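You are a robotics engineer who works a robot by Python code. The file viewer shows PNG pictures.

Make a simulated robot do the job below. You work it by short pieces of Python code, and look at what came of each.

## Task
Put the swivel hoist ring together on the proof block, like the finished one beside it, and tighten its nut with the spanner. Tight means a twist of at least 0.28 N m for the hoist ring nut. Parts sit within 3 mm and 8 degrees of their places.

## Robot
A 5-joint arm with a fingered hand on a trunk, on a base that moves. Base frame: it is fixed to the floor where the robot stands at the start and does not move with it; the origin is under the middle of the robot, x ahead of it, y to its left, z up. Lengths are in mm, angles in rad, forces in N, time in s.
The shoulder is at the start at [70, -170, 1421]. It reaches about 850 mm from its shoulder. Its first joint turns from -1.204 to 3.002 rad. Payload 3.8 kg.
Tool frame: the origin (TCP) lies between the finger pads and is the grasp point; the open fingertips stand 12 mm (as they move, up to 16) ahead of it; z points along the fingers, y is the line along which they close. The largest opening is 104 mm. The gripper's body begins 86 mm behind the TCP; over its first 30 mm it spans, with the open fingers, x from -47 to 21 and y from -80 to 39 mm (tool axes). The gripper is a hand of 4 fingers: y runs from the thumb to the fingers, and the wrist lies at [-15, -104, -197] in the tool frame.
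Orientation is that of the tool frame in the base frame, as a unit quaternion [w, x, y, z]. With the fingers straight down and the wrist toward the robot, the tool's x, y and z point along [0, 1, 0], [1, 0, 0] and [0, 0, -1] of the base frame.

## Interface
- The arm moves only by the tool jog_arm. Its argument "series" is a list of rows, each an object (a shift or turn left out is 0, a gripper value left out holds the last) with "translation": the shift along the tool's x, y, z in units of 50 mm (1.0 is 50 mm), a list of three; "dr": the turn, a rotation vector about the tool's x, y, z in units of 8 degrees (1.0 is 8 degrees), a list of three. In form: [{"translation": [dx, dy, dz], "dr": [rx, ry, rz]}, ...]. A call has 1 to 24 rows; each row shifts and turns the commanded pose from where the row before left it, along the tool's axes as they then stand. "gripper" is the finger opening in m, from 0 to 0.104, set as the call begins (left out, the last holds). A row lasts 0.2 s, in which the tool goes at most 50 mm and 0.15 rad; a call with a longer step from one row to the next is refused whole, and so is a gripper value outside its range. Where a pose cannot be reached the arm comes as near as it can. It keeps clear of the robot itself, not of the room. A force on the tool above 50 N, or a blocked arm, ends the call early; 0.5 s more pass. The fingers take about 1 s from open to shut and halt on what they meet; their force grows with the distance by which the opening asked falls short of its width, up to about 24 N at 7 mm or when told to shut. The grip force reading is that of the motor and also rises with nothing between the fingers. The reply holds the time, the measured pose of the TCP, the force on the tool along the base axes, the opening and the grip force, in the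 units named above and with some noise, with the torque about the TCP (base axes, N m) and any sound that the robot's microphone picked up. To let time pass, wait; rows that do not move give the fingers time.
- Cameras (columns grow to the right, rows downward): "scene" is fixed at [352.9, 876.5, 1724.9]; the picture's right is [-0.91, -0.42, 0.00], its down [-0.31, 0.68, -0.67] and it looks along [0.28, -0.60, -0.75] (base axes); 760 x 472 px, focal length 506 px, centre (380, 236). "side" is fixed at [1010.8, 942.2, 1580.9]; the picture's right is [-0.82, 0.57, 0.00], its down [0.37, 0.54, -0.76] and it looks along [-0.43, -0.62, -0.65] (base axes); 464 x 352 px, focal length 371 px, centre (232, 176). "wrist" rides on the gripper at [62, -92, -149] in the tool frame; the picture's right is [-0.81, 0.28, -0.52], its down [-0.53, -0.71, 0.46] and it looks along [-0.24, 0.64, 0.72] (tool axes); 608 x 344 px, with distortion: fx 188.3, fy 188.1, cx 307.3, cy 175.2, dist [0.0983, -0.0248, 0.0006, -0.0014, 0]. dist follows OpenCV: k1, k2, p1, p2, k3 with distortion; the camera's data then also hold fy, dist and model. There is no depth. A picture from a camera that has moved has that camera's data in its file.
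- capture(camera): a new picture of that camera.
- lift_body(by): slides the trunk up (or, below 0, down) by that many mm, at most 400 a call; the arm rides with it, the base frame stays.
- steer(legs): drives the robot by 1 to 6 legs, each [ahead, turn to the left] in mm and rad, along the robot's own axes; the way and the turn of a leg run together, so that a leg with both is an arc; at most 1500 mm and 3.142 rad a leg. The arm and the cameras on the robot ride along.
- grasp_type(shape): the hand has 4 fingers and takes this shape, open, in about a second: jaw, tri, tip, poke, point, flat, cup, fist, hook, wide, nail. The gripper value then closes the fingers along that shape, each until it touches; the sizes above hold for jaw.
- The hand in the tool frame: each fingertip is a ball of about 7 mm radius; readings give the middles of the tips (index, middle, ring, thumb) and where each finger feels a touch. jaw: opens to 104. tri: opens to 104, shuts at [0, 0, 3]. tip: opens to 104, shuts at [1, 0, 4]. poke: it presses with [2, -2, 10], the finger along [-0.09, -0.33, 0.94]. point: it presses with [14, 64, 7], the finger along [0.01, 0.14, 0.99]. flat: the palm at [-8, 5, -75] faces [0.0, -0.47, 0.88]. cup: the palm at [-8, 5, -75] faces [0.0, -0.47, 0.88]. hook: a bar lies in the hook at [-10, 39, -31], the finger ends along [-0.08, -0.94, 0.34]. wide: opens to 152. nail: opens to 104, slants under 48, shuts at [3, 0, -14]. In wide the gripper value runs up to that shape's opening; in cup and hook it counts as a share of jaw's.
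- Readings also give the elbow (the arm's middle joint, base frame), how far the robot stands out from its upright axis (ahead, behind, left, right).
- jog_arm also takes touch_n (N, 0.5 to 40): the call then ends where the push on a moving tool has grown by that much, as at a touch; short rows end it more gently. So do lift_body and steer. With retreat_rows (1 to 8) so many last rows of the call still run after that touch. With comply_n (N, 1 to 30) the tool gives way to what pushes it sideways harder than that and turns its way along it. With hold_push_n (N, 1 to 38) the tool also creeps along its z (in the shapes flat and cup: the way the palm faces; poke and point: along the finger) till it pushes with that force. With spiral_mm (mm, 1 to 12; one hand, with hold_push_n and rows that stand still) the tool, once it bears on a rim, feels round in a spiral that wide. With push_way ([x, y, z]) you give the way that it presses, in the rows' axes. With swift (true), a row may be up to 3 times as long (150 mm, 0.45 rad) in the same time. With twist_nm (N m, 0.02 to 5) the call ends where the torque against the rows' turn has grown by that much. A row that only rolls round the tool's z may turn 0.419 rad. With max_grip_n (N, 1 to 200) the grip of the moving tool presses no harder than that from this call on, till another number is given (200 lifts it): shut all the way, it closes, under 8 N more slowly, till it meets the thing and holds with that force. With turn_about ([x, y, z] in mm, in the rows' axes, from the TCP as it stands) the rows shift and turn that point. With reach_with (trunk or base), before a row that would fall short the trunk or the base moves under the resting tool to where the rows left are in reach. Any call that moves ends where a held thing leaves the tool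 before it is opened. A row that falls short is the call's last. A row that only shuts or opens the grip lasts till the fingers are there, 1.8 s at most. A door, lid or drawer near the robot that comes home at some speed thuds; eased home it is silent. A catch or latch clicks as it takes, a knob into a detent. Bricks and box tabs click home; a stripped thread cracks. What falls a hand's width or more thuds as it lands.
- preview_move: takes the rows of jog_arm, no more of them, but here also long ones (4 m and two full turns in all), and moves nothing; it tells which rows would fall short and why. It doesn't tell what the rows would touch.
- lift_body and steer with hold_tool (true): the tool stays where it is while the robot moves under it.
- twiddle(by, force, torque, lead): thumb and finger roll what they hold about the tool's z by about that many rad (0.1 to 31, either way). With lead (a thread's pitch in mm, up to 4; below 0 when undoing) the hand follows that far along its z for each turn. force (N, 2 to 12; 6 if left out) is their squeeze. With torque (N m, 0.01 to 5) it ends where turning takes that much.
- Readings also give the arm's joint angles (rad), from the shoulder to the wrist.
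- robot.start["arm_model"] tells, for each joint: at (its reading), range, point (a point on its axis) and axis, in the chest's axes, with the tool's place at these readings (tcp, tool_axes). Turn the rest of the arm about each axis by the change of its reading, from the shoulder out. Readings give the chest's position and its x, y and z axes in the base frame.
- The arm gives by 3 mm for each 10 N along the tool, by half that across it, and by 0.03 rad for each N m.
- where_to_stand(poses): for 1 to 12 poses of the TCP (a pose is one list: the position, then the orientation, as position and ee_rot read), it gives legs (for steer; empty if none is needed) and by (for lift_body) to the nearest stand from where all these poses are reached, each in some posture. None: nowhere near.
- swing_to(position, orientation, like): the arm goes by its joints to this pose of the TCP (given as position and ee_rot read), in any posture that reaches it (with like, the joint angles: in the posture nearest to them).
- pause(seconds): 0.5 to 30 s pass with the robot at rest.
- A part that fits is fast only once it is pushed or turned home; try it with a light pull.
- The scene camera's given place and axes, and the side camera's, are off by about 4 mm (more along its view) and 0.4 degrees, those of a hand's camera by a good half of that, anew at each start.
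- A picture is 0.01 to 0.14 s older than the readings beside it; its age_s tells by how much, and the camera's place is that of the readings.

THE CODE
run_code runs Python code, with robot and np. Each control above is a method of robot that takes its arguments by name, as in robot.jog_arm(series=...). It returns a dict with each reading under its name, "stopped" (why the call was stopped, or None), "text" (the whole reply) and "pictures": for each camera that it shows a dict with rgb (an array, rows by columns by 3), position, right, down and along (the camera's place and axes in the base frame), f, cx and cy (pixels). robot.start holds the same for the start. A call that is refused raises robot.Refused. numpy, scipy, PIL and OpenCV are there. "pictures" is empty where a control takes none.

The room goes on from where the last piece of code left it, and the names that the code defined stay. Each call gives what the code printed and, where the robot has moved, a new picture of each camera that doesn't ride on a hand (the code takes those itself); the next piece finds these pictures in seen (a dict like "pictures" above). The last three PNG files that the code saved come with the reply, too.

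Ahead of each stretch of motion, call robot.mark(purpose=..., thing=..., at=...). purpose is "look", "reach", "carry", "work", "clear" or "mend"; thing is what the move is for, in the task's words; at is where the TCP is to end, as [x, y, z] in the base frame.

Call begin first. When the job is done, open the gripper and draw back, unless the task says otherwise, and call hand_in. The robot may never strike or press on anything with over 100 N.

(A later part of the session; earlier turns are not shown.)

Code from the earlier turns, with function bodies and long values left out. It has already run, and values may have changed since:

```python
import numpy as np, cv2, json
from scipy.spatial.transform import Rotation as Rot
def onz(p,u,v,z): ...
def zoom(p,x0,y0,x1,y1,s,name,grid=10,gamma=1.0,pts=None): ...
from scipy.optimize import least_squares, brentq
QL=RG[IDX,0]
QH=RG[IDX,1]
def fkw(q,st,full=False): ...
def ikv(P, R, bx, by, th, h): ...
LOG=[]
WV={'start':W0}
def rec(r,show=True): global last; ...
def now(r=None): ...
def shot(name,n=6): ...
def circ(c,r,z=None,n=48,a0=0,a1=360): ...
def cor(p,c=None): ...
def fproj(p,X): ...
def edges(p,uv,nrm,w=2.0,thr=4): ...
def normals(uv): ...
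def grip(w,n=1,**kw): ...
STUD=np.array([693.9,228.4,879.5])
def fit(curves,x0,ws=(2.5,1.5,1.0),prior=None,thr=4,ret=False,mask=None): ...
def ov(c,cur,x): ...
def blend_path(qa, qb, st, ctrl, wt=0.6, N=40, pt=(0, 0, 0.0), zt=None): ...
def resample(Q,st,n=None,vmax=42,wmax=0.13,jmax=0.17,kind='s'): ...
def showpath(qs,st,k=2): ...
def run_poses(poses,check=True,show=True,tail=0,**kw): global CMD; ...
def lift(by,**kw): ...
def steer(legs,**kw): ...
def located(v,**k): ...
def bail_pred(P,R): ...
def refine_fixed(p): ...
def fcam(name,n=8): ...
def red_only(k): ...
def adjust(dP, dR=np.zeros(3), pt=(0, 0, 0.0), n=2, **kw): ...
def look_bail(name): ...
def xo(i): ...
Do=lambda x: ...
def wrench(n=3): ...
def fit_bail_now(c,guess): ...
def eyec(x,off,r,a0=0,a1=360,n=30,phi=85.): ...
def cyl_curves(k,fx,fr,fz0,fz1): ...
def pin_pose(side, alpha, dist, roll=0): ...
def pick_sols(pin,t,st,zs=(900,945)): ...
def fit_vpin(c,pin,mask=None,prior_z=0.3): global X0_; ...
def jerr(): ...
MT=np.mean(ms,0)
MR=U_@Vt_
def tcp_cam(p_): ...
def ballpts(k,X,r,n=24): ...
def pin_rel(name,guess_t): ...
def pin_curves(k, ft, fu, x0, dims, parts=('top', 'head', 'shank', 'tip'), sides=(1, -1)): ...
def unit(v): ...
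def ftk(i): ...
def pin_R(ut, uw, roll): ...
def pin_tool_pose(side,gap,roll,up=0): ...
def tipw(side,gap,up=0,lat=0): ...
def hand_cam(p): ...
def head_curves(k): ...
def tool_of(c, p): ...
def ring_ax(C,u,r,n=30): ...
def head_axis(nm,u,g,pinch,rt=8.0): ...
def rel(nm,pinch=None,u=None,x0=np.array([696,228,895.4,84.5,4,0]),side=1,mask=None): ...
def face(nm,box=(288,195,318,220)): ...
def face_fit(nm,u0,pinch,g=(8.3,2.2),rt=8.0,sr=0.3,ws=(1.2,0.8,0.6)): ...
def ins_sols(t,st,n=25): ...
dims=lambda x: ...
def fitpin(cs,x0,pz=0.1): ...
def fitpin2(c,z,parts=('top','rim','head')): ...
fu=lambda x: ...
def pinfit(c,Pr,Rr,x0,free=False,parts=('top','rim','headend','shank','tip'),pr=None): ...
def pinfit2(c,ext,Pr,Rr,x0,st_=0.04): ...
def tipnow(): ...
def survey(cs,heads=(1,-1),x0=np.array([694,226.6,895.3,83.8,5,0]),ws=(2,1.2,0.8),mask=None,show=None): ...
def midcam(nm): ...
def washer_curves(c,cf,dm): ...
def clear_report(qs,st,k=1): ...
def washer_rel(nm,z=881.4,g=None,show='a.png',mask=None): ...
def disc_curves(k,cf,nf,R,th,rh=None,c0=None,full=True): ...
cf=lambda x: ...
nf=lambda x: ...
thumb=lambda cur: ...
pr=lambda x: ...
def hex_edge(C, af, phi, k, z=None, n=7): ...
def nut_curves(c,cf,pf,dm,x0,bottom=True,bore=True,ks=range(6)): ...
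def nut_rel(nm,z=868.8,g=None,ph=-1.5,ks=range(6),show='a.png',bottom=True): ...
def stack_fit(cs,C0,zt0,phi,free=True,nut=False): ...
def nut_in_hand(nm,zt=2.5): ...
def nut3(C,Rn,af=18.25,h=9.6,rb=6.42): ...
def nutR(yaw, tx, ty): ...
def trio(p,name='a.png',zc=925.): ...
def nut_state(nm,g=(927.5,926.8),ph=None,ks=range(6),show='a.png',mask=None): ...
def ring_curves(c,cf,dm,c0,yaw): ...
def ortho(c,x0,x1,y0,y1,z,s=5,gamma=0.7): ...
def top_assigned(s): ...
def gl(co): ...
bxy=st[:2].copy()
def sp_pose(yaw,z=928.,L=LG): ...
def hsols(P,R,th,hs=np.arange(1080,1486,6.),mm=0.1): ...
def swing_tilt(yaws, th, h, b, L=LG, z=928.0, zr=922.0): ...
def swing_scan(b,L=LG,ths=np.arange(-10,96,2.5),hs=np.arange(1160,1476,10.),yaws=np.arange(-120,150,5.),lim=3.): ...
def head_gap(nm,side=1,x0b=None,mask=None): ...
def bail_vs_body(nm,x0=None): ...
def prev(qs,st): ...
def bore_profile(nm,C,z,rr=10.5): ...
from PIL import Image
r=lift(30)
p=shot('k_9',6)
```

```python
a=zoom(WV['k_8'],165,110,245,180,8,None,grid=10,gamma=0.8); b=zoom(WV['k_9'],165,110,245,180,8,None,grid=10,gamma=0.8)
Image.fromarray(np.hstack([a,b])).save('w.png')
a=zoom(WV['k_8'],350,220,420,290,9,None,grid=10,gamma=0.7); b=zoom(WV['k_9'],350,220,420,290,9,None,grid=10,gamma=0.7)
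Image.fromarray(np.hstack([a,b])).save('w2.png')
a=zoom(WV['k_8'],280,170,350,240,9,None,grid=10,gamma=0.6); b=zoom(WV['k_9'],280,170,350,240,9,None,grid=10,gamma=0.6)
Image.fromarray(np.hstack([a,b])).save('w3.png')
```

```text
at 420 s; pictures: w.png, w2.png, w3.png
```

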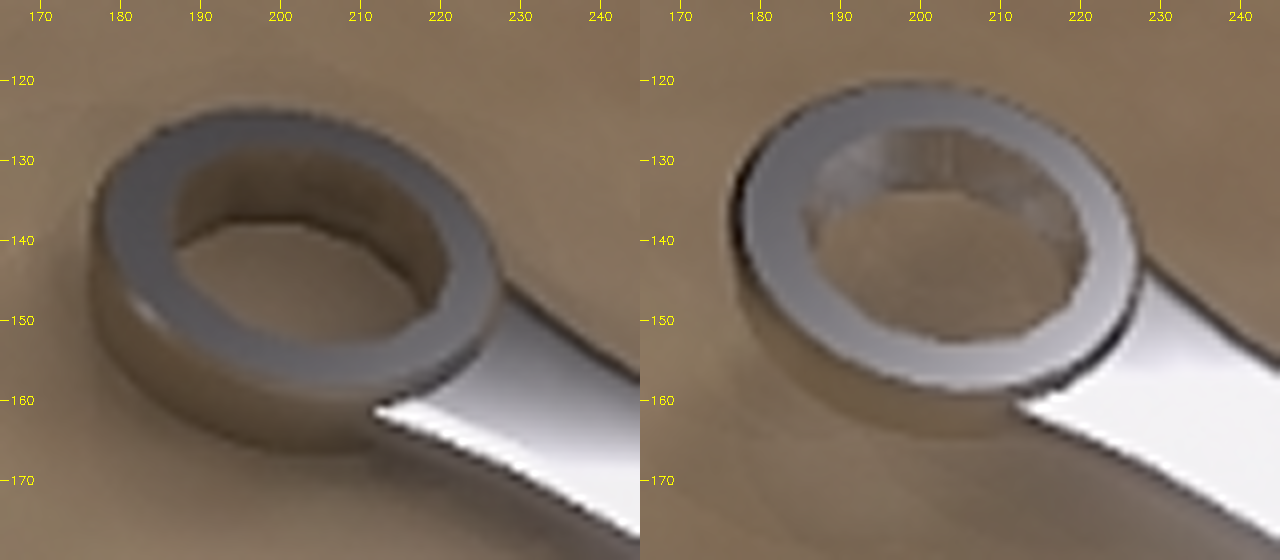

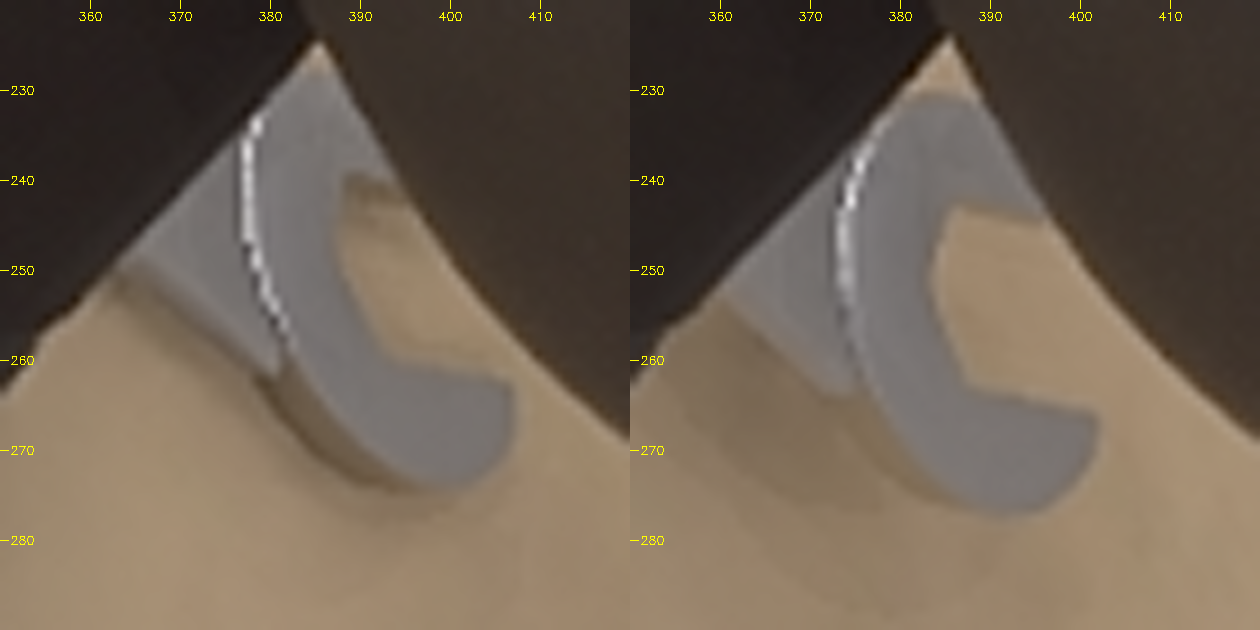

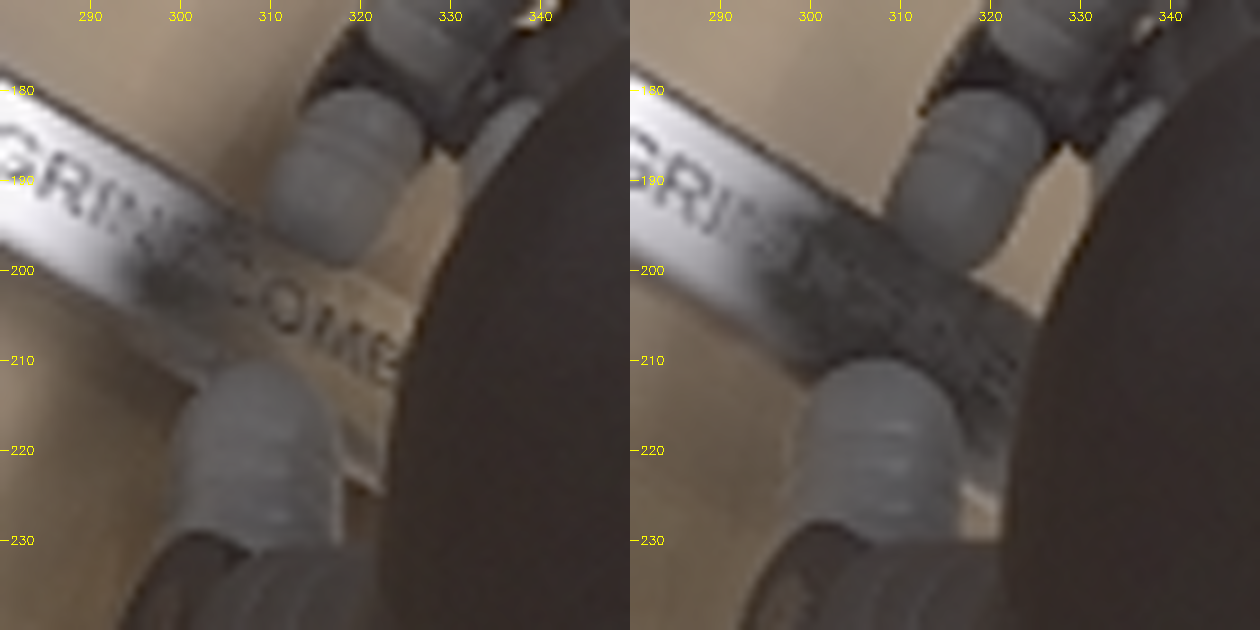

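```python
def toolcam(p):
    o=dict(p); o['position']=np.array(MT,float); o['right'],o['down'],o['along']=np.array(MR).T; return cor(o)
c8=toolcam(WV['k_8']); c9=toolcam(WV['k_9'])
print(MT,MR,c8['position'])
# jaw outline in k_8 on the jaw's top plane
J8=[(388.2,239.2),(387.2,248.5),(392.8,259.8),(406.5,262.3),(407.2,267),(404,272.5),(398,274.4),(392,271.8),(386,265.5),(381.5,258),(378,248),(377.3,240),(378.5,233),(394,240.3)]
for zt in (-14.4,):
    for u,v in J8: print((u,v),onz(c8,u,v,zt))
rg=lambda x:[ (c8,lambda x:circ([x[0],x[1],x[2]],x[3],a0=-20,a1=200,n=40))]
print(onz(c8,202.5,140.5,-18.9))
```

```text
[  61.15  -92.35 -149.48] [[-0.81 -0.53 -0.24]
 [ 0.28 -0.71  0.64]
 [-0.52  0.46  0.72]] [  62.17  -92.49 -146.79]
(388.2, 239.2) [-89.91  13.53 -14.4 ]
(387.2, 248.5) [-88.32   2.85 -14.4 ]
(392.8, 259.8) [-95.56  -4.96 -14.4 ]
(406.5, 262.3) [-114.76    1.27  -14.4 ]
(407.2, 267) [-115.2   -3.1  -14.4]
(404, 272.5) [-110.01  -10.46  -14.4 ]
(398, 274.4) [-101.67  -15.67  -14.4 ]
(392, 271.8) [-93.94 -16.65 -14.4 ]
(386, 265.5) [-86.44 -14.31 -14.4 ]
(381.5, 258) [-80.76  -9.99 -14.4 ]
(378, 248) [-76.15  -2.52 -14.4 ]
(377.3, 240) [-75.01   5.11 -14.4 ]
(378.5, 233) [-76.39  13.43 -14.4 ]
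(394, 240.3) [-98.28  16.55 -14.4 ]
[102.93  -5.61 -18.9 ]
at 420 s; pictures: none, as the robot has not moved
```

```python
def snap(c,X,w=1.5,it=2):
    # move model points to the picture's edges, staying on their own z plane
    X=X.copy()
    for _ in range(it):
        uv=fproj(c,X); e,ok=edges(c,uv,normals(uv),w,3)
        X=np.array([onz(c,*e[i],X[i,2]) if ok[i] else X[i] for i in range(len(X))])
    return X
def line(a,b,n): return np.linspace(np.array(a,float),np.array(b,float),n)
ZJ=-14.4; ZR=-18.9
# jaw: x=[cx,cy,ang,halfw,v0,v1,Ro,oc]
def jawm(x,z=ZJ):
    a=np.array([np.cos(x[2]),np.sin(x[2]),0]); b=np.array([-a[1],a[0],0]); C=np.array([x[0],x[1],z])
    P=lambda s,t:C+s*a+t*b
    arc=lambda t0,t1,n:np.array([P(x[7]+x[6]*np.cos(t),x[6]*np.sin(t)) for t in np.radians(np.linspace(t0,t1,n))])
    return [line(P(-3.5,x[3]),P(11,x[3]),14),line(P(-4,-x[3]),P(1,-x[3]),6),line(P(x[5]+(x[4]-x[5])*.15,x[3]*.15),P(x[5]+(x[4]-x[5])*.85,x[3]*.85),8),line(P(x[5]+(x[4]-x[5])*.15,-x[3]*.15),P(x[5]+(x[4]-x[5])*.85,-x[3]*.85),8),arc(42,135,24)]
x0=[-98,5.5,np.radians(162),9.7,-5.6,-10.5,20.5,-1.5]
cur=[(c8,(lambda i:lambda x:jawm(x)[i])(i)) for i in range(5)]
xj=fit(cur,x0,ws=(2,1.5,1,1),prior=lambda x:[(x[4]+x[3]*0.577)*3])
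print(np.degrees(xj[2]))
ringm=lambda x:[circ([x[0],x[1],ZR],x[2],a0=-50,a1=170,n=36),circ([x[0],x[1],ZR],x[3],n=40),circ([x[0],x[1],ZR+12.5+x[4]],x[2],a0=215,a1=320,n=16),circ([x[0],x[1],ZR+12.5+x[4]],x[3],a0=60,a1=150,n=12)]
cur2=[(c8,(lambda i:lambda x:ringm(x)[i])(i)) for i in range(4)]
xr=fit(cur2,[102.9,-5.6,15.3,10.7,0],ws=(2,1.5,1,1))
a=zoom(WV['k_8'],165,110,245,180,8,None,grid=10,gamma=0.8,pts=ov(c8,cur2,xr)); b=zoom(WV['k_8'],350,220,420,290,8,None,grid=10,gamma=0.7,pts=ov(c8,cur,xj))
Image.fromarray(np.hstack([a,b])).save('w.png')
```

```text
fit [-98.4    6.31   2.83   9.76  -5.63 -10.76  21.59  -2.49] n 61 med 0.12
162.11956383251996
fit [102.05  -4.83  15.15  10.64  -0.46] n 95 med 0.13
at 420 s; pictures: w.png
```

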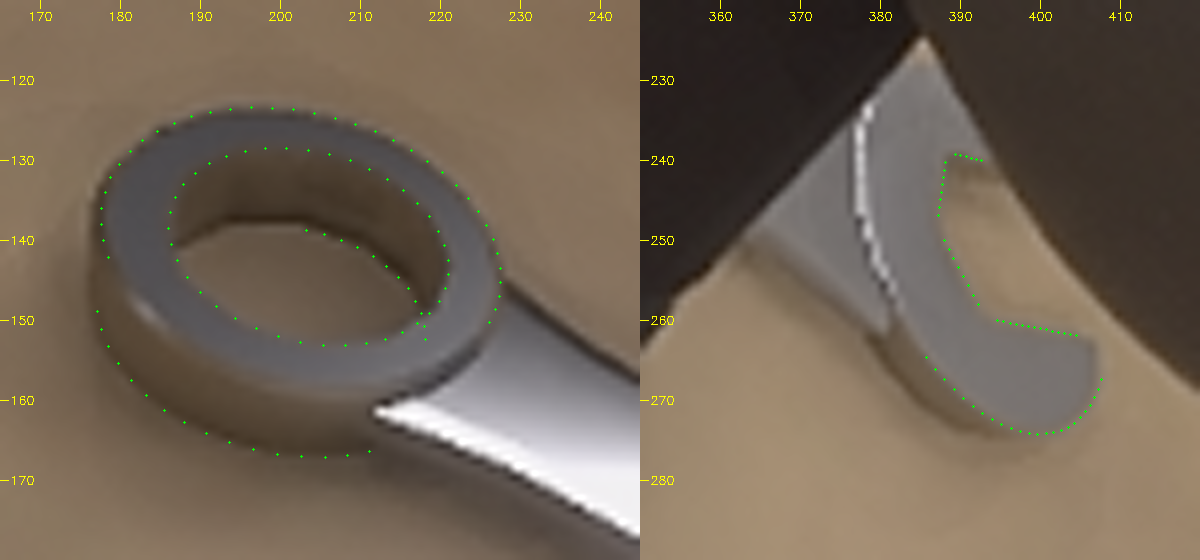

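```python
SPM=jawm(xj)+ringm(xr)
SP0=np.array([3.,-2.,-11.])
def spT(x): 
    R=Rot.from_rotvec(x[3:6]).as_matrix(); return R,SP0+x[:3]-R@SP0
def spX(x,X): R,t=spT(x); return X@R.T+t
def sp_fit(nm,x0,ws=(3,2,1.5,1,1),idx=None,save='w.png'):
    c=toolcam(WV[nm]); idx=range(len(SPM)) if idx is None else idx
    cur=[(c,(lambda i:lambda x:spX(x,SPM[i]))(i)) for i in idx]
    x=fit(cur,x0,ws=ws)
    a=zoom(WV[nm],165,110,245,180,8,None,grid=10,gamma=0.8,pts=ov(c,cur,x)); b=zoom(WV[nm],350,220,420,290,8,None,grid=10,gamma=0.7,pts=ov(c,cur,x))
    if save: Image.fromarray(np.hstack([a,b])).save(save)
    R,t=spT(x); seat=spX(x,np.array([xj[0],xj[1],ZJ])); 
    print('rot deg',np.degrees(x[3:]),'seat top',seat,'open dir',np.round(R@[np.cos(xj[2]),np.sin(xj[2]),0],3).tolist(),'normal',np.round(R[:,2],3).tolist())
    return x
# start from hand-picked points
Pm=np.array([onz(c8,u,v,ZJ) for u,v in [(388.2,239.2),(387.2,248.5),(392.8,259.8),(406.5,262.3)]]+[[xr[0],xr[1],ZR]]+[onz(c8,211.5,161.2,-15),onz(c8,227.5,145,-15)])
Uv=np.array([(385.6,242.2),(383,251.5),(387.5,262.6),(401.5,265.8),(202.5,139.3),(211.5,160.6),(227.5,142.8)])
s=least_squares(lambda x:(fproj(c9,spX(x,Pm))-Uv).ravel(),np.zeros(6)); print(s.x[:3],np.degrees(s.x[3:]),np.abs(s.fun).max())
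x9=sp_fit('k_9',s.x,ws=(2,1.5,1,1))
```

```text
[ 0.62 -1.11  1.12] [-8.1   2.4   0.76] 1.1547306757307751
fit [ 0.68 -0.67  1.56 -0.16  0.04  0.02] n 150 med 0.13
rot deg [-9.4   2.16  1.04] seat top [-97.93   3.44 -10.2 ] open dir [-0.957, 0.289, -0.013] normal [0.036, 0.164, 0.986]
at 420 s; pictures: w.png
```

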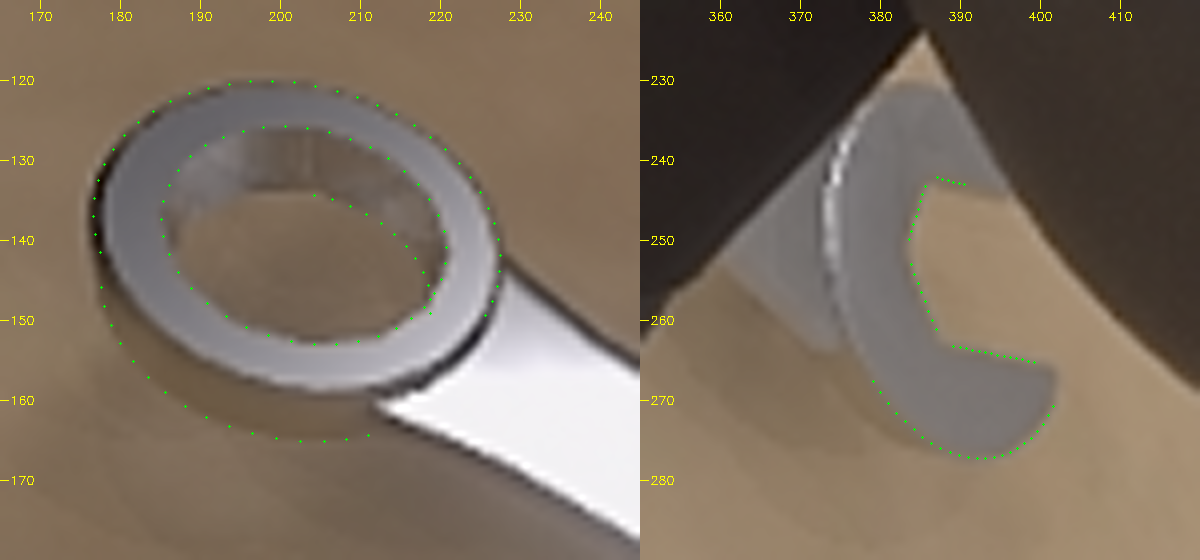

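```python
F,T=wrench(4)
print(last['text'])
p=shot('k_10',6)
x10=sp_fit('k_10',x9,ws=(2,1.5,1,1))
```

```text
F [-0.06  0.06 -1.38] T [-0.022, 0.022, 0.008] | tool F [0.05 0.07 1.37] T [0.02, 0.025, -0.008]
clock: 422.2
position: [672.6, 778.5, 881.5]
ee_rot: [-0.001, -0.054, 0.999, -0.001]
force: [0.3, -0.2, -1.8]
mean force: [-0.2, 0.39, -1.35]
ft_torque: [-0.03, 0.03, -0.03]
grip_width: 12.1
gripper_force: 10.4
shape: nail
fingertips: [[2.6, 11.4, -14.1], [-8.4, -2.7, -57.4], [-24.9, -4.5, -63.8], [2.7, -15.7, -13.7]]
touch: [[3.2, 7.5, -13.3], -, -, [2.9, -10.8, -7.8]]
joint angles: [-0.873, 1.967, 0.0, 1.646, 0.0, 0.12, 1.728]
elbow: [654.6, 494.3, 1293.5]
trunk travel left (down, up): [-687.0, 253.0]
robot x, y, heading: [145.6, 399.1, 1.378]
stands out: [524.0, 272.0, 309.0, 564.0]
chest position: [143.8, 402.9, 1233.6]
chest axes: [[0.1942, 0.981, -0.0002], [-0.981, 0.1942, 0.0005], [0.0005, 0.0001, 1.0]]
fit [ 0.48 -0.59  1.72 -0.17  0.03  0.01] n 147 med 0.14
rot deg [-9.47  1.99  0.63] seat top [-98.08   4.22 -10.41] open dir [-0.955, 0.295, -0.017] normal [0.034, 0.165, 0.986]
at 422 s; pictures: scene, side, w.png
```

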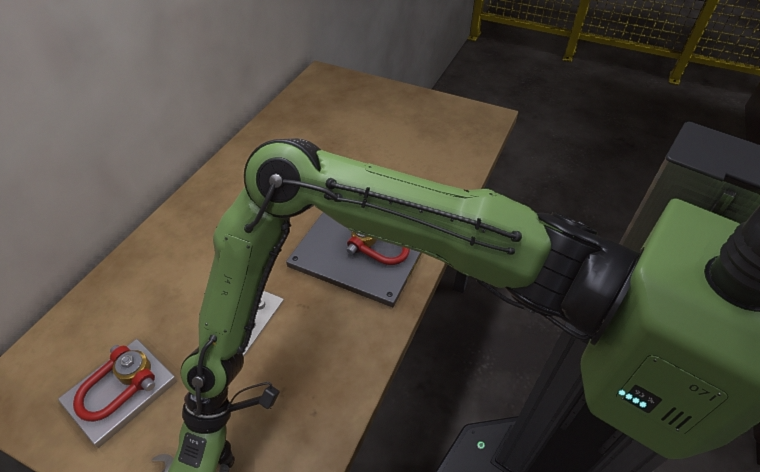

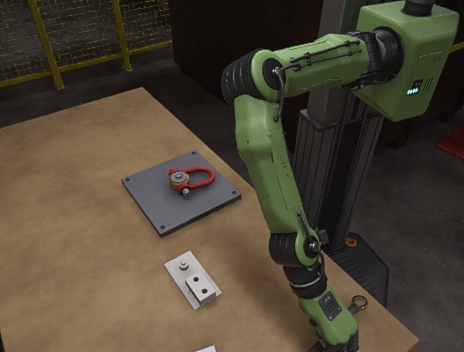

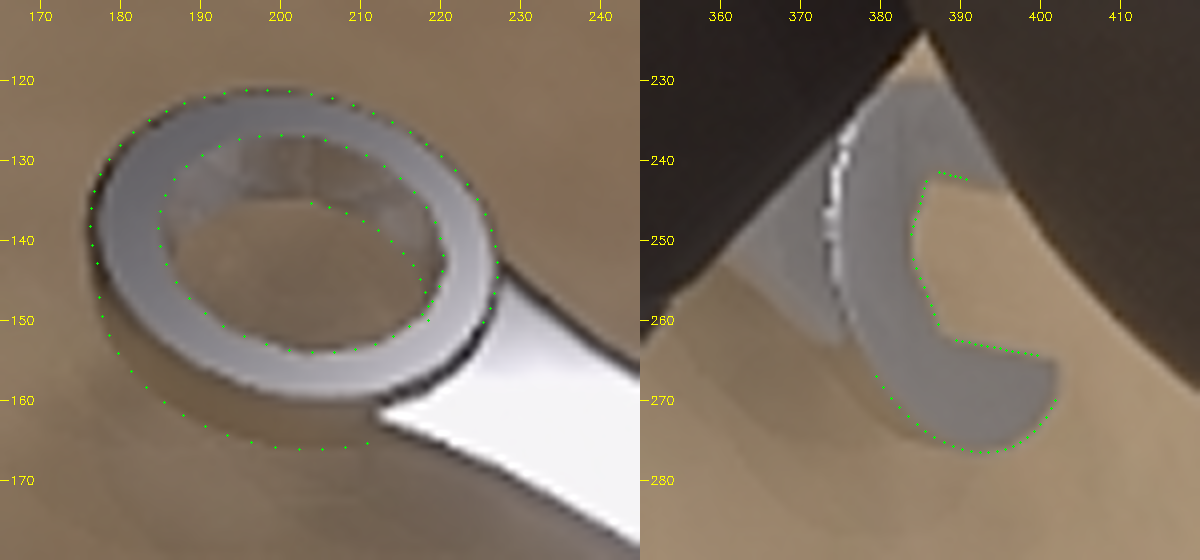

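```python
def sp_frame(x):
    R,t=spT(x); n=unit(R@np.array([0.011,0,1.])); a=R@np.array([np.cos(xj[2]),np.sin(xj[2]),0]); a=unit(a-n*(a@n))
    seat=spX(x,np.array([xj[0],xj[1],ZJ]))+4*n
    return seat,np.stack([a,np.cross(n,a),n],1)
SEAT,RS=sp_frame(x10); print(SEAT,np.round(RS,3).tolist())
ZS=921.3
def jaw_pose(phi,s=0.,z=None,lat=0.,C=None):
    a=np.r_[np.cos(np.radians(phi)),np.sin(np.radians(phi)),0]; n=np.array([0,0,-1.]); W=np.stack([a,np.cross(n,a),n],1)
    R=W@RS.T; C=np.r_[STUD[:2],ZS if z is None else z] if C is None else np.array(C,float)
    C=C-s*a+lat*np.array([-a[1],a[0],0])
    return C-R@SEAT,R,C
def tilt_grid(P,R,C,b,TH,H):
    r0,q,el=ikv(P,R,b[0],b[1],TH,H); g=[]
    for a in (0,1):
        Dr=Rot.from_rotvec(0.01*np.eye(3)[a]).as_matrix(); g.append((ikv(C+Dr@(P-C),Dr@R,b[0],b[1],TH,H)[0]-r0)/0.01)
    t=np.degrees(r0/np.hypot(*g)); mg=np.minimum(q-QL,QH-q).min(-1)
    ok=(mg>0.1)&(q[...,2]>0.45)&(el[...,2]+H>960)&((el[...,1]<-140)|(el[...,0]>300))&np.isfinite(t)
    return np.where(ok,t,np.nan),q,mg
st,q,P,R=now(); print(st,q,bxy)
ths=np.arange(-20,100,1.5); hs=np.arange(1130,1480,4.); TH,H=np.meshgrid(np.radians(ths),hs,indexing='ij')
def score(phi0,b,sw=(0,10,20,30,40)):
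    Ts=[tilt_grid(*jaw_pose(phi0,28.),b,TH,H)]+[tilt_grid(*jaw_pose(phi0-d),b,TH,H) for d in sw]
    t=np.stack([x[0] for x in Ts]); Q=np.stack([x[1] for x in Ts])
    cont=np.abs(np.diff(Q,axis=0)).max(-1).max(0)<0.6
    sc=np.where(cont,np.abs(t).max(0),np.nan); sc=np.where(np.isnan(sc),99,sc)
    return sc,t,Q
for phi0 in (95,35,-25,-85,-145,155):
    sc,t,Q=score(phi0,st[:2])
    print('phi',phi0)
    best=sc.min((0,2))
    for j in range(0,len(ths),3):
        if best[j]<5:
            k,m=np.unravel_index(sc[:,j].argmin(),sc[:,j].shape)
            print('   th',ths[j],'h',hs[m],'br',k,'tilts',np.round(t[:,k,j,m],1).tolist(),'q',np.round(Q[1,k,j,m],2).tolist(),'->',np.round(Q[-1,k,j,m],2).tolist())
```

```text
[-97.9    4.88  -6.47] [[-0.955, -0.294, 0.045], [0.297, -0.941, 0.165], [-0.006, 0.171, 0.985]]
[ 145.03  404.11    1.38 1233.48] [-0.87  1.97  1.65  0.12  1.73] [143.21 402.8 ]
phi 95
phi 35
phi -25
phi -85
   th 29.5 h 1390.0 br 0 tilts [-0.0, -2.8, -0.7, 0.9, 2.2, 2.9] q [0.42, 0.34, 1.32, -1.39, 0.63] -> [0.13, 0.48, 1.63, -1.71, 1.36]
   th 34.0 h 1478.0 br 0 tilts [0.4, -2.2, -0.2, 1.1, 1.9, 2.3] q [0.29, 0.37, 1.03, -1.0, 0.74] -> [0.08, 0.48, 1.39, -1.47, 1.45]
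phi -145
   th 29.5 h 1366.0 br 0 tilts [4.6, 2.0, 1.2, 0.0, -1.8, -4.5] q [0.3, 0.5, 1.45, -1.85, 1.59] -> [0.7, 0.54, 0.73, -1.78, 2.04]
phi 155
at 422 s; pictures: none, as the robot has not moved
```

```python
for L_ in LOG:
    if 'roll' in L_['text']: print(L_['clock'],[l for l in L_['text'].split('\n') if 'roll' in l or 'stop' in l])
import time; t0=time.time()
ths=np.arange(-10,100,2.5); hs=np.arange(1150,1480,6.); TH,H=np.meshgrid(np.radians(ths),hs,indexing='ij')
out=[]
for phi0 in (95,35,-25,-85,-145):
    for bx in (65,105,145,185):
        for by in (250,300,350,404,450,500):
            sc,t,Q=score(phi0,(bx,by),sw=(0,15,30,45))
            k,j,m=np.unravel_index(sc.argmin(),sc.shape)
            out.append((sc.min(),phi0,bx,by,ths[j],hs[m],k,np.round(t[:,k,j,m],1).tolist(),np.round(Q[1,k,j,m],2).tolist(),np.round(Q[-1,k,j,m],2).tolist()))
out.sort(key=lambda o:o[0])
for ph in (95,35,-25,-85,-145):
    for o in [o for o in out if o[1]==ph][:7]: print(round(o[0],1),*o[1:])
print(time.time()-t0,QL,QH)
```

```text
318.2 ['fingers rolled: 12.671']
349.6 ['fingers rolled: 9.285', 'stopped: the wrist has no room to roll']
360.7 ['fingers rolled: 2.95']
385.6 ['fingers rolled: 2.897', 'stopped: the twist at the wrist rose to the torque asked for']
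99.0 95 65 250 -10.0 1150.0 0 [nan, nan, nan, nan, nan] [4.06, 0.31, -2.62, -1.91, -2.83] [3.59, 0.5, -2.36, -1.47, -2.06]
99.0 95 65 300 -10.0 1150.0 0 [nan, nan, nan, nan, nan] [3.99, 0.23, -2.57, -1.89, -2.91] [3.44, 0.45, -2.25, -1.45, -2.14]
99.0 95 65 350 -10.0 1150.0 0 [nan, nan, nan, nan, nan] [3.84, 0.15, -2.46, -1.85, -2.99] [3.26, 0.41, -2.12, -1.42, -2.22]
99.0 95 65 404 -10.0 1150.0 0 [nan, nan, nan, nan, nan] [3.33, 0.07, -2.1, -1.71, -3.09] [3.04, 0.38, -1.94, -1.39, -2.31]
99.0 95 65 450 -10.0 1150.0 0 [nan, nan, nan, nan, nan] [2.15, 0.06, -1.02, -1.61, 3.12] [2.83, 0.37, -1.77, -1.38, -2.39]
99.0 95 65 500 -10.0 1150.0 0 [nan, nan, nan, nan, nan] [1.56, 0.12, -0.04, -2.0, 3.04] [2.62, 0.38, -1.56, -1.38, -2.47]
99.0 95 105 250 -10.0 1150.0 0 [nan, nan, nan, nan, nan] [4.06, 0.31, -2.63, -1.9, -2.82] [3.6, 0.5, -2.39, -1.45, -2.05]
5.7 35 65 500 7.5 1180.0 2 [-5.7, 0.2, 0.9, 2.6, 5.5] [-0.95, 2.44, 1.37, 1.01, 0.84] [-0.76, 2.46, 1.79, 0.38, 1.63]
7.8 35 65 450 12.5 1210.0 2 [-7.8, -1.3, -0.3, 2.3, 6.5] [-0.97, 2.4, 1.47, 0.85, 0.87] [-0.8, 2.43, 1.88, 0.22, 1.67]
8.5 35 105 500 5.0 1198.0 2 [-8.2, -1.9, -0.6, 2.5, 8.5] [-0.96, 2.46, 1.49, 0.89, 0.8] [-0.76, 2.45, 1.92, 0.27, 1.59]
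9.4 35 65 404 17.5 1234.0 2 [-9.4, -2.4, -1.0, 2.7, 7.6] [-0.99, 2.35, 1.56, 0.72, 0.91] [-0.84, 2.4, 1.94, 0.1, 1.71]
10.8 35 65 350 22.5 1246.0 2 [-10.8, -2.9, -0.5, 4.9, 9.7] [-0.98, 2.32, 1.65, 0.6, 0.97] [-0.85, 2.41, 1.99, -0.01, 1.79]
10.8 35 65 250 35.0 1288.0 2 [-10.8, -2.0, 2.9, 9.2, 10.5] [-1.02, 2.21, 1.76, 0.38, 1.05] [-0.94, 2.35, 2.03, -0.2, 1.91]
11.1 35 65 300 27.5 1258.0 2 [-11.1, -2.5, 1.2, 7.8, 11.1] [-0.98, 2.3, 1.72, 0.49, 1.02] [-0.87, 2.42, 2.03, -0.1, 1.87]
11.3 -25 185 450 65.0 1474.0 2 [-10.7, -11.3, -8.4, -5.1, -1.2] [-0.93, 0.76, 1.37, -0.05, 0.99] [-1.05, 0.98, 1.71, -0.68, 1.94]
12.0 -25 185 500 60.0 1474.0 2 [-11.8, -12.0, -9.2, -5.9, -2.0] [-0.98, 0.82, 1.32, 0.06, 0.97] [-1.03, 0.99, 1.63, -0.57, 1.86]
13.4 -25 185 404 75.0 1474.0 2 [-12.5, -13.4, -10.1, -6.1, -2.1] [-0.8, 0.64, 1.11, 0.04, 1.0] [-1.02, 0.88, 1.65, -0.7, 2.0]
17.5 -25 145 500 70.0 1474.0 2 [-17.5, -17.2, -13.7, -8.7, -4.0] [-0.9, 0.74, 0.87, 0.38, 1.05] [-1.03, 0.93, 1.35, -0.36, 1.96]
22.2 -25 145 450 77.5 1474.0 2 [-22.2, -21.9, -16.3, -9.2, -3.9] [-0.81, 0.67, 0.69, 0.44, 1.07] [-1.03, 0.88, 1.36, -0.42, 2.03]
28.9 -25 105 500 77.5 1474.0 2 [-28.9, -24.9, -19.8, -10.8, -4.3] [-0.84, 0.71, 0.5, 0.66, 1.12] [-1.05, 0.89, 1.11, -0.16, 2.06]
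99.0 -25 65 250 -10.0 1150.0 0 [nan, nan, nan, nan, nan] [4.28, 0.54, -2.81, -1.09, -0.57] [-1.17, 0.67, 3.05, -1.38, 0.45]
1.2 -85 145 300 47.5 1474.0 0 [1.2, -1.1, -0.1, -0.2, -1.2] [0.06, 0.44, 1.4, -1.26, 1.05] [0.27, 0.49, 1.07, -1.46, 1.65]
1.2 -85 185 404 35.0 1474.0 0 [1.2, -1.1, 0.5, 1.2, 0.8] [0.06, 0.38, 1.42, -1.19, 0.85] [0.06, 0.48, 1.41, -1.52, 1.55]
1.2 -85 105 250 50.0 1456.0 0 [1.2, -1.1, 0.4, 0.9, 0.7] [0.2, 0.44, 1.29, -1.29, 1.03] [0.35, 0.51, 1.03, -1.52, 1.65]
1.3 -85 145 350 40.0 1462.0 0 [1.1, -1.3, 0.4, 1.1, 0.8] [0.13, 0.4, 1.37, -1.24, 0.9] [0.18, 0.49, 1.29, -1.54, 1.58]
1.3 -85 185 350 40.0 1426.0 0 [1.3, -1.2, -0.1, -0.0, -1.0] [0.02, 0.41, 1.69, -1.45, 0.94] [0.16, 0.49, 1.45, -1.69, 1.58]
1.4 -85 145 250 47.5 1366.0 0 [1.4, -1.4, -0.2, -0.0, -1.0] [0.19, 0.43, 1.72, -1.69, 1.0] [0.34, 0.51, 1.41, -1.86, 1.62]
1.6 -85 105 300 45.0 1462.0 0 [0.7, -1.6, 0.3, 1.3, 1.3] [0.25, 0.42, 1.19, -1.2, 0.93] [0.3, 0.5, 1.1, -1.5, 1.6]
1.7 -145 105 500 27.5 1354.0 0 [1.5, -1.7, -0.6, 0.1, 0.8] [0.58, 0.58, 0.97, -1.59, 1.39] [0.83, 0.66, 0.45, -1.63, 1.94]
2.3 -145 105 450 30.0 1348.0 0 [2.3, -0.7, -0.5, -1.0, -2.0] [0.53, 0.57, 1.11, -1.7, 1.46] [0.83, 0.64, 0.49, -1.68, 2.0]
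2.4 -145 65 450 32.5 1258.0 0 [2.4, -1.4, 0.3, 1.2, 1.4] [0.71, 0.66, 1.05, -1.82, 1.36] [0.9, 0.73, 0.63, -1.9, 1.93]
2.5 -145 145 500 25.0 1396.0 0 [2.1, -0.5, -0.5, -1.3, -2.5] [0.42, 0.53, 1.13, -1.6, 1.45] [0.76, 0.6, 0.45, -1.55, 1.98]
3.0 -145 65 350 40.0 1294.0 0 [2.4, -1.2, -1.0, -1.7, -3.0] [0.65, 0.62, 1.05, -1.83, 1.53] [0.94, 0.7, 0.46, -1.8, 2.08]
3.2 -145 65 404 35.0 1276.0 0 [3.2, -0.4, 0.5, 0.5, -0.2] [0.66, 0.63, 1.1, -1.85, 1.44] [0.9, 0.7, 0.59, -1.88, 2.0]
3.4 -145 105 404 32.5 1354.0 0 [3.4, 0.6, 0.2, -1.2, -3.4] [0.47, 0.54, 1.2, -1.77, 1.54] [0.83, 0.61, 0.48, -1.7, 2.07]
18.07798743247986 [-1.15 -0.4   0.03 -2.01 -3.  ] [2.97 2.57 2.51 2.01 3.  ]
at 422 s; pictures: none, as the robot has not moved
```

```python
st,q,P,R=now(); th0=np.degrees(st[2]); print(th0)
hs=np.arange(1380,1478,3.)
for d in (0,-40,-80,-120,-160,-200):
    best=[]
    for th in np.arange(28,56,1.):
        mid=np.radians((th+th0)/2); b=bxy+d*np.array([np.cos(mid),np.sin(mid)])
        TH,H=np.meshgrid(np.radians([th]),hs,indexing='ij')
        sc,t,Q=score(-85,b,sw=(0,15,30,45,60))
        k,j,m=np.unravel_index(sc.argmin(),sc.shape)
        best.append((round(sc.min(),2),th,b.round(),hs[m],np.round(t[:,k,j,m],1).tolist(),np.round(Q[1,k,j,m],2).tolist()))
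    best.sort(key=lambda o:o[0]); print(d); [print('   ',*o) for o in best[:3]]
```

```text
78.80242967310546
0
    2.35 34.0 [143. 403.] 1476.0 [0.4, -2.2, 0.5, 1.9, 2.3, 1.8] [0.3, 0.37, 1.03, -1.01, 0.74]
    2.44 33.0 [143. 403.] 1458.0 [0.2, -2.4, 0.4, 1.9, 2.4, 1.9] [0.33, 0.36, 1.08, -1.08, 0.71]
    2.61 32.0 [143. 403.] 1440.0 [0.2, -2.5, 0.3, 2.0, 2.6, 2.1] [0.35, 0.36, 1.14, -1.16, 0.69]
-40
    2.13 38.0 [122. 369.] 1476.0 [0.4, -2.1, 0.4, 1.7, 2.1, 1.7] [0.29, 0.39, 1.05, -1.05, 0.81]
    2.27 37.0 [122. 369.] 1458.0 [0.3, -2.3, 0.3, 1.8, 2.2, 1.8] [0.32, 0.38, 1.1, -1.11, 0.78]
    2.4 36.0 [122. 369.] 1440.0 [0.2, -2.4, 0.2, 1.8, 2.4, 1.9] [0.34, 0.38, 1.15, -1.19, 0.76]
-80
    2.02 42.0 [104. 333.] 1476.0 [0.4, -2.0, 0.3, 1.6, 2.0, 1.9] [0.3, 0.41, 1.04, -1.07, 0.86]
    2.19 41.0 [103. 334.] 1461.0 [0.4, -2.1, 0.4, 1.7, 2.2, 1.9] [0.31, 0.4, 1.09, -1.13, 0.84]
    2.31 40.0 [102. 334.] 1443.0 [0.3, -2.2, 0.3, 1.8, 2.3, 2.0] [0.34, 0.4, 1.14, -1.2, 0.82]
-120
    2.14 46.0 [ 88. 296.] 1473.0 [0.3, -2.1, 0.2, 1.4, 1.9, 2.1] [0.33, 0.43, 0.99, -1.08, 0.91]
    2.19 45.0 [ 87. 297.] 1458.0 [0.3, -2.2, 0.2, 1.5, 2.0, 2.1] [0.34, 0.42, 1.05, -1.14, 0.89]
    2.27 44.0 [ 86. 297.] 1443.0 [0.3, -2.2, 0.3, 1.7, 2.3, 2.2] [0.35, 0.42, 1.1, -1.2, 0.87]
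-160
    2.45 48.0 [ 72. 260.] 1437.0 [0.1, -2.4, 0.0, 1.4, 2.1, 2.4] [0.4, 0.44, 1.05, -1.21, 0.91]
    2.49 49.0 [ 73. 259.] 1452.0 [0.1, -2.5, -0.1, 1.3, 1.9, 2.4] [0.39, 0.44, 0.99, -1.15, 0.93]
    2.5 47.0 [ 70. 260.] 1419.0 [0.1, -2.5, 0.1, 1.6, 2.3, 2.4] [0.41, 0.44, 1.1, -1.27, 0.89]
-200
    2.81 50.0 [ 57. 222.] 1392.0 [-0.1, -2.8, -0.1, 1.6, 2.5, 2.8] [0.48, 0.46, 1.1, -1.35, 0.91]
    2.81 51.0 [ 58. 222.] 1413.0 [-0.0, -2.7, -0.1, 1.5, 2.3, 2.8] [0.45, 0.46, 1.04, -1.28, 0.93]
    2.87 52.0 [ 60. 221.] 1428.0 [-0.2, -2.9, -0.3, 1.2, 2.1, 2.7] [0.45, 0.46, 0.98, -1.21, 0.95]
at 422 s; pictures: none, as the robot has not moved
```

```python
def jaw_q(phi,s,z,st,q,lat=0.,C=None):
    # joints that put the jaw's seat at the place, keep the opening's heading, and are as level as the arm allows
    P,R,Cc=jaw_pose(phi,s,z,lat,C)
    def f(x):
        p,Rx=fkw(x,st); e=Rot.from_matrix(Rx@R.T).as_rotvec()
        return np.r_[(p+Rx@SEAT-Cc)*10,e[0]*100,e[1]*100,e[2]*2000]
    s_=least_squares(f,q); p,Rx=fkw(s_.x,st); e=np.degrees(Rot.from_matrix(Rx@R.T).as_rotvec())
    a=np.r_[np.cos(np.radians(phi)),np.sin(np.radians(phi)),0]
    return s_.x,np.array([e@a,e@np.array([-a[1],a[0],0]),e[2]])
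stp=np.array([bxy[0],bxy[1],np.radians(33.),1458.])
qg=np.array([0.33,0.36,1.08,-1.08,0.71])
for ph,s_,z_ in [(-85,45,932),(-85,45,921.3),(-85,28,921.3),(-85,14,921.3),(-85,0,921.3),(-100,0,921.3),(-115,0,921.3),(-130,0,921.3),(-145,0,921.3)]:
    qq,e=jaw_q(ph,s_,z_,stp,qg); print(ph,s_,z_,qq,'roll,pitch,yaw err',e,fkw(qq,stp)[0])
qpre,_=jaw_q(-85,45,932,stp,qg)
st,q,P,R=now(); Pa=fkw(q,stp)[0]; Pb=fkw(qpre,stp)[0]; print(Pa,Pb)
Qb=blend_path(q,qpre,stp,[Pa,Pa+[-15,20,-50],Pb+[0,15,70],Pb],wt=2.0)
qs=resample(Qb,stp); print(len(qs)); showpath(qs,stp,2)
```

```text
-85 45 932 [ 0.05  0.35  1.61 -1.35  0.82] roll,pitch,yaw err [-0.62  1.28  0.  ] [704.54 370.04 923.94]
-85 45 921.3 [ 0.05  0.35  1.58 -1.32  0.82] roll,pitch,yaw err [-0.79  1.6   0.  ] [704.51 370.08 913.71]
-85 28 921.3 [ 0.02  0.37  1.58 -1.3   0.83] roll,pitch,yaw err [-0.11  0.23  0.  ] [706.11 352.96 911.7 ]
-85 14 921.3 [ 0.    0.4   1.58 -1.28  0.83] roll,pitch,yaw err [ 0.45 -0.88 -0.  ] [707.45 338.82 910.08]
-85 0 921.3 [-0.01  0.42  1.58 -1.26  0.84] roll,pitch,yaw err [ 1.01 -1.97 -0.  ] [708.81 324.66 908.51]
-100 0 921.3 [ 0.09  0.43  1.47 -1.35  1.05] roll,pitch,yaw err [-0.21  0.29  0.  ] [733.06 317.99 911.77]
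-115 0 921.3 [ 0.18  0.44  1.34 -1.42  1.24] roll,pitch,yaw err [-1.3   1.36  0.  ] [754.83 305.02 913.11]
-130 0 921.3 [ 0.27  0.46  1.2  -1.47  1.44] roll,pitch,yaw err [-1.87  1.51  0.  ] [772.53 286.71 913.13]
-145 0 921.3 [ 0.36  0.48  1.04 -1.51  1.63] roll,pitch,yaw err [-1.66  1.07 -0.  ] [784.9  264.32 912.48]
[ 779.41  285.56 1106.02] [704.54 370.04 923.94]
17
  P [ 778.  283. 1105.] z [ 0.03  0.03 -1.  ] yaw 48 q [-0.84  1.91  1.67  0.08  1.7 ] elb [ 555.   86. 1510.]
  P [ 772.  282. 1101.] z [ 0.11  0.11 -0.99] yaw 43 q [-0.75  1.73  1.75 -0.05  1.62] elb [ 525.   49. 1476.]
  P [ 766.  288. 1093.] z [ 0.22  0.19 -0.96] yaw 33 q [-0.64  1.48  1.84 -0.24  1.5 ] elb [ 483.   19. 1416.]
  P [ 761.  298. 1079.] z [ 0.31  0.21 -0.93] yaw 20 q [-0.5   1.19  1.93 -0.48  1.36] elb [ 436.   16. 1333.]
  P [ 754.  313. 1058.] z [ 0.32  0.16 -0.93] yaw 6 q [-0.34  0.89  1.97 -0.8   1.19] elb [ 400.   54. 1246.]
  P [ 743.  332. 1034.] z [ 0.22  0.08 -0.97] yaw -4 q [-0.18  0.65  1.97 -1.12  1.03] elb [ 390.  115. 1188.]
  P [ 727.  351. 1006.] z [ 0.03  0.02 -1.  ] yaw -10 q [-0.04  0.49  1.89 -1.36  0.9 ] elb [ 396.  174. 1158.]
  P [710. 369. 963.] z [-0.14  0.01 -0.99] yaw -12 q [ 0.04  0.38  1.74 -1.43  0.83] elb [ 399.  215. 1145.]
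  P [705. 370. 924.] z [-0.18  0.01 -0.98] yaw -12 q [ 0.05  0.35  1.61 -1.35  0.82] elb [ 395.  225. 1141.]
at 422 s; pictures: none, as the robot has not moved
```

```python
robot.mark(purpose='carry',thing='spanner',at=[705,370,924])
r=lift(1458-now()[0][3])
p=shot('k_11',3); x11=sp_fit('k_11',x10,ws=(2,1.5,1,1),save=None)
assert np.abs(x11[:3]-x10[:3]).max()<2 and np.degrees(np.abs(x11[3:]-x10[3:]).max())<4
r=steer([[0,float(np.radians(33.)-now()[0][2])]])
print(r['text'])
p=shot('k_12',6); x12=sp_fit('k_12',x11,ws=(2,1.5,1,1))
Image.fromarray(p['rgb']).resize((1216,688),Image.LANCZOS).save('w2.png')
```

```text
t 425.3 P [ 671.   776.7 1107.2] yaw 96.2 z [-0.002, -0.002, -1.0] F [-0.8, -0.5, -2.1] T [0.02, 0.01, -0.01] grip 12.1/9.8 h 1460.4 stop None err [-0.5  -3.   -0.32] [-0.0, 0.002, -0.0]
   > touch: [[3.0, 8.0, -12.5], -, -, [2.2, -10.8, -8.2]]
fit [ 0.71  0.2   2.68 -0.17  0.02  0.02] n 154 med 0.23
rot deg [-9.93  1.07  0.87] seat top [-97.86   4.43 -11.08] open dir [-0.957, 0.29, -0.034] normal [0.017, 0.173, 0.985]
t 427.9 P [ 778.7  283.2 1106.4] yaw 50.1 z [-0.003, -0.001, -1.0] F [-0.3, -0.1, -2.0] T [0.0, -0.03, -0.04] grip 11.8/9.3 h 1460.4 stop None err [-1.36 -0.43 -1.12] [0.0, 0.001, 0.001]
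   > touch: [[2.8, 8.9, -12.2], -, -, [1.3, -10.4, -7.6]]
   chest [143.4, 404.0, 1460.4] 32.65707849896413
clock: 427.9
position: [778.7, 283.2, 1106.4]
ee_rot: [-0.001, 0.341, 0.94, -0.001]
force: [-0.3, -0.1, -2.0]
ft_torque: [0.0, -0.03, -0.04]
grip_width: 11.8
gripper_force: 9.3
shape: nail
fingertips: [[3.7, 12.4, -13.1], [-8.4, -2.7, -57.4], [-24.9, -4.5, -63.8], [2.5, -15.9, -13.7]]
touch: [[2.8, 8.9, -12.2], -, -, [1.3, -10.4, -7.6]]
joint angles: [-0.873, 1.965, 0.0, 1.648, 0.0, 0.119, 1.726]
elbow: [563.5, 96.9, 1522.4]
trunk travel left (down, up): [-912.0, 28.0]
robot x, y, heading: [140.9, 401.5, 0.57]
stands out: [524.0, 272.0, 309.0, 563.0]
chest position: [143.4, 404.0, 1460.4]
chest axes: [[0.8419, 0.5396, -0.0006], [-0.5396, 0.8419, 0.0002], [0.0006, 0.0001, 1.0]]
fit [ 0.37  1.37  1.6  -0.46  0.02  0.  ] n 96 med 0.34
rot deg [-26.46   1.1    0.17] seat top [-98.13   5.43 -14.2 ] open dir [-0.954, 0.276, -0.119] normal [0.018, 0.446, 0.895]
at 428 s; pictures: scene, side, w.png, w2.png
```

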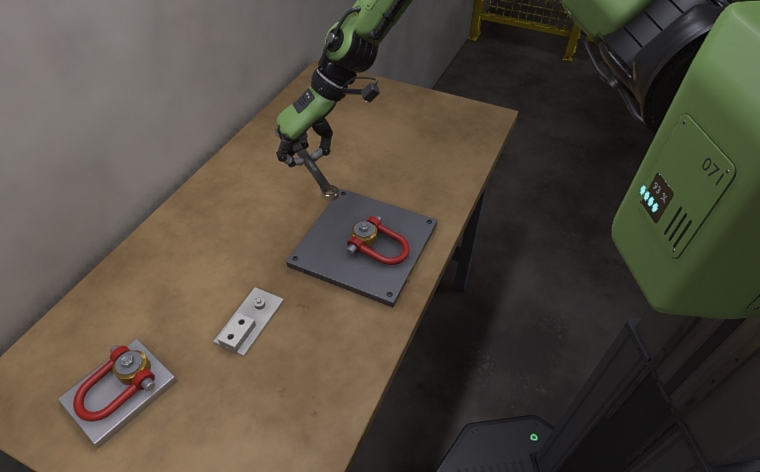

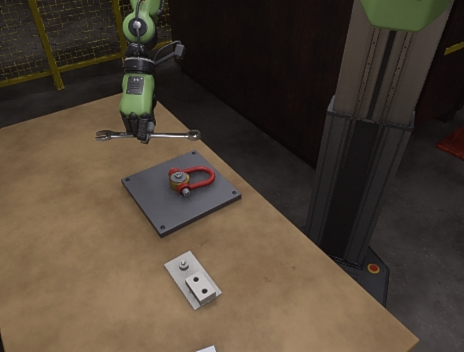

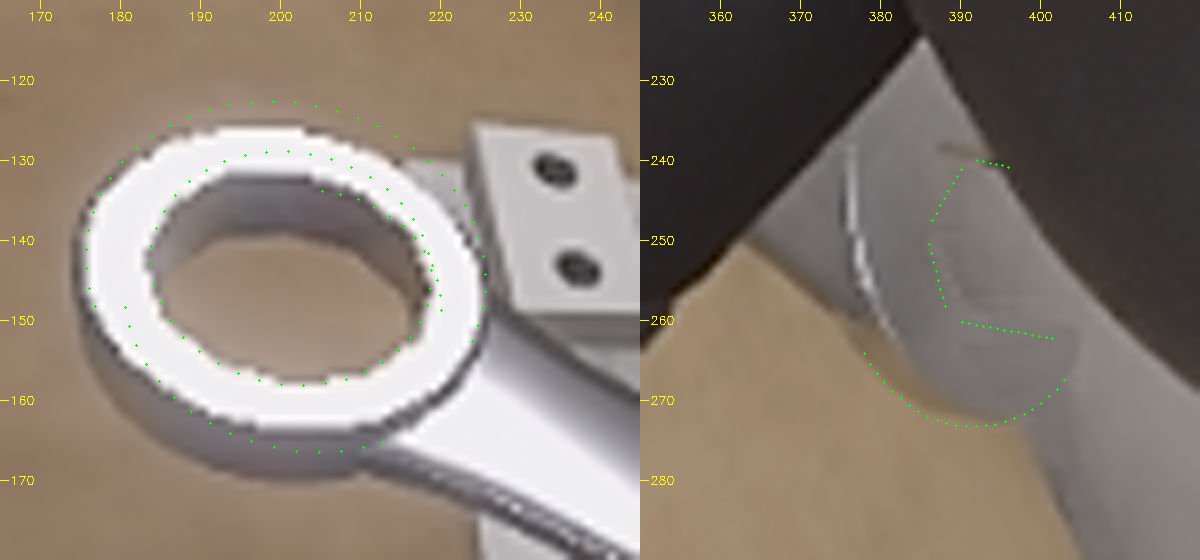

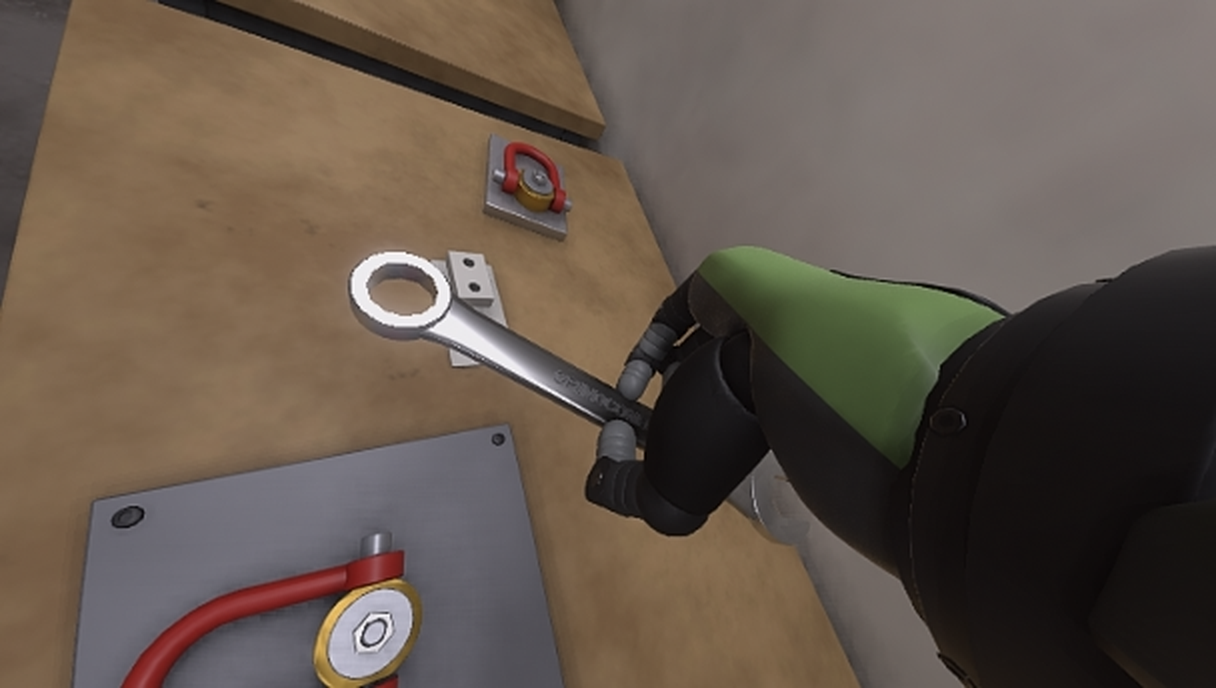

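```python
c=toolcam(WV['k_12'])
Pm=np.array([onz(c8,u,v,ZJ) for u,v in [(388.2,239.2),(392.8,259.8),(406.5,262.3)]]+[[xr[0],xr[1],ZR]]+[onz(c8,211.5,161.2,-15),onz(c8,227.5,145,-15)])
Uv=np.array([(387.4,237.8),(391,258.5),(404.5,261.3),(200.3,144.2),(210.5,164.6),(225.5,148.5)])
s=least_squares(lambda x:np.r_[(fproj(c,spX(x,Pm))-Uv).ravel(),(x[:3]-x11[:3])*0.3,(x[3]-x11[3])*10],x11); print(s.x[:3],np.degrees(s.x[3:]),np.abs(s.fun).max())
x12=sp_fit('k_12',s.x,ws=(1.5,1,1))
a=zoom(WV['k_10'],280,170,350,240,9,None,grid=10,gamma=0.6); b=zoom(WV['k_12'],280,170,350,240,9,None,grid=10,gamma=0.6)
Image.fromarray(np.hstack([a,b])).save('w3.png')
zoom(WV['k_12'],150,260,230,344,9,'w2.png',grid=10,gamma=1.0)
```

```text
[0.26 0.03 2.29] [-4.93 -0.21 -0.88] 1.3779257982146191
fit [ 0.12  0.32  2.04 -0.15 -0.   -0.01] n 144 med 0.24
rot deg [-8.49 -0.18 -0.77] seat top [-98.15   7.37 -13.97] open dir [-0.947, 0.316, -0.049] normal [-0.002, 0.148, 0.989]
at 428 s; pictures: w.png, w3.png, w2.png
```

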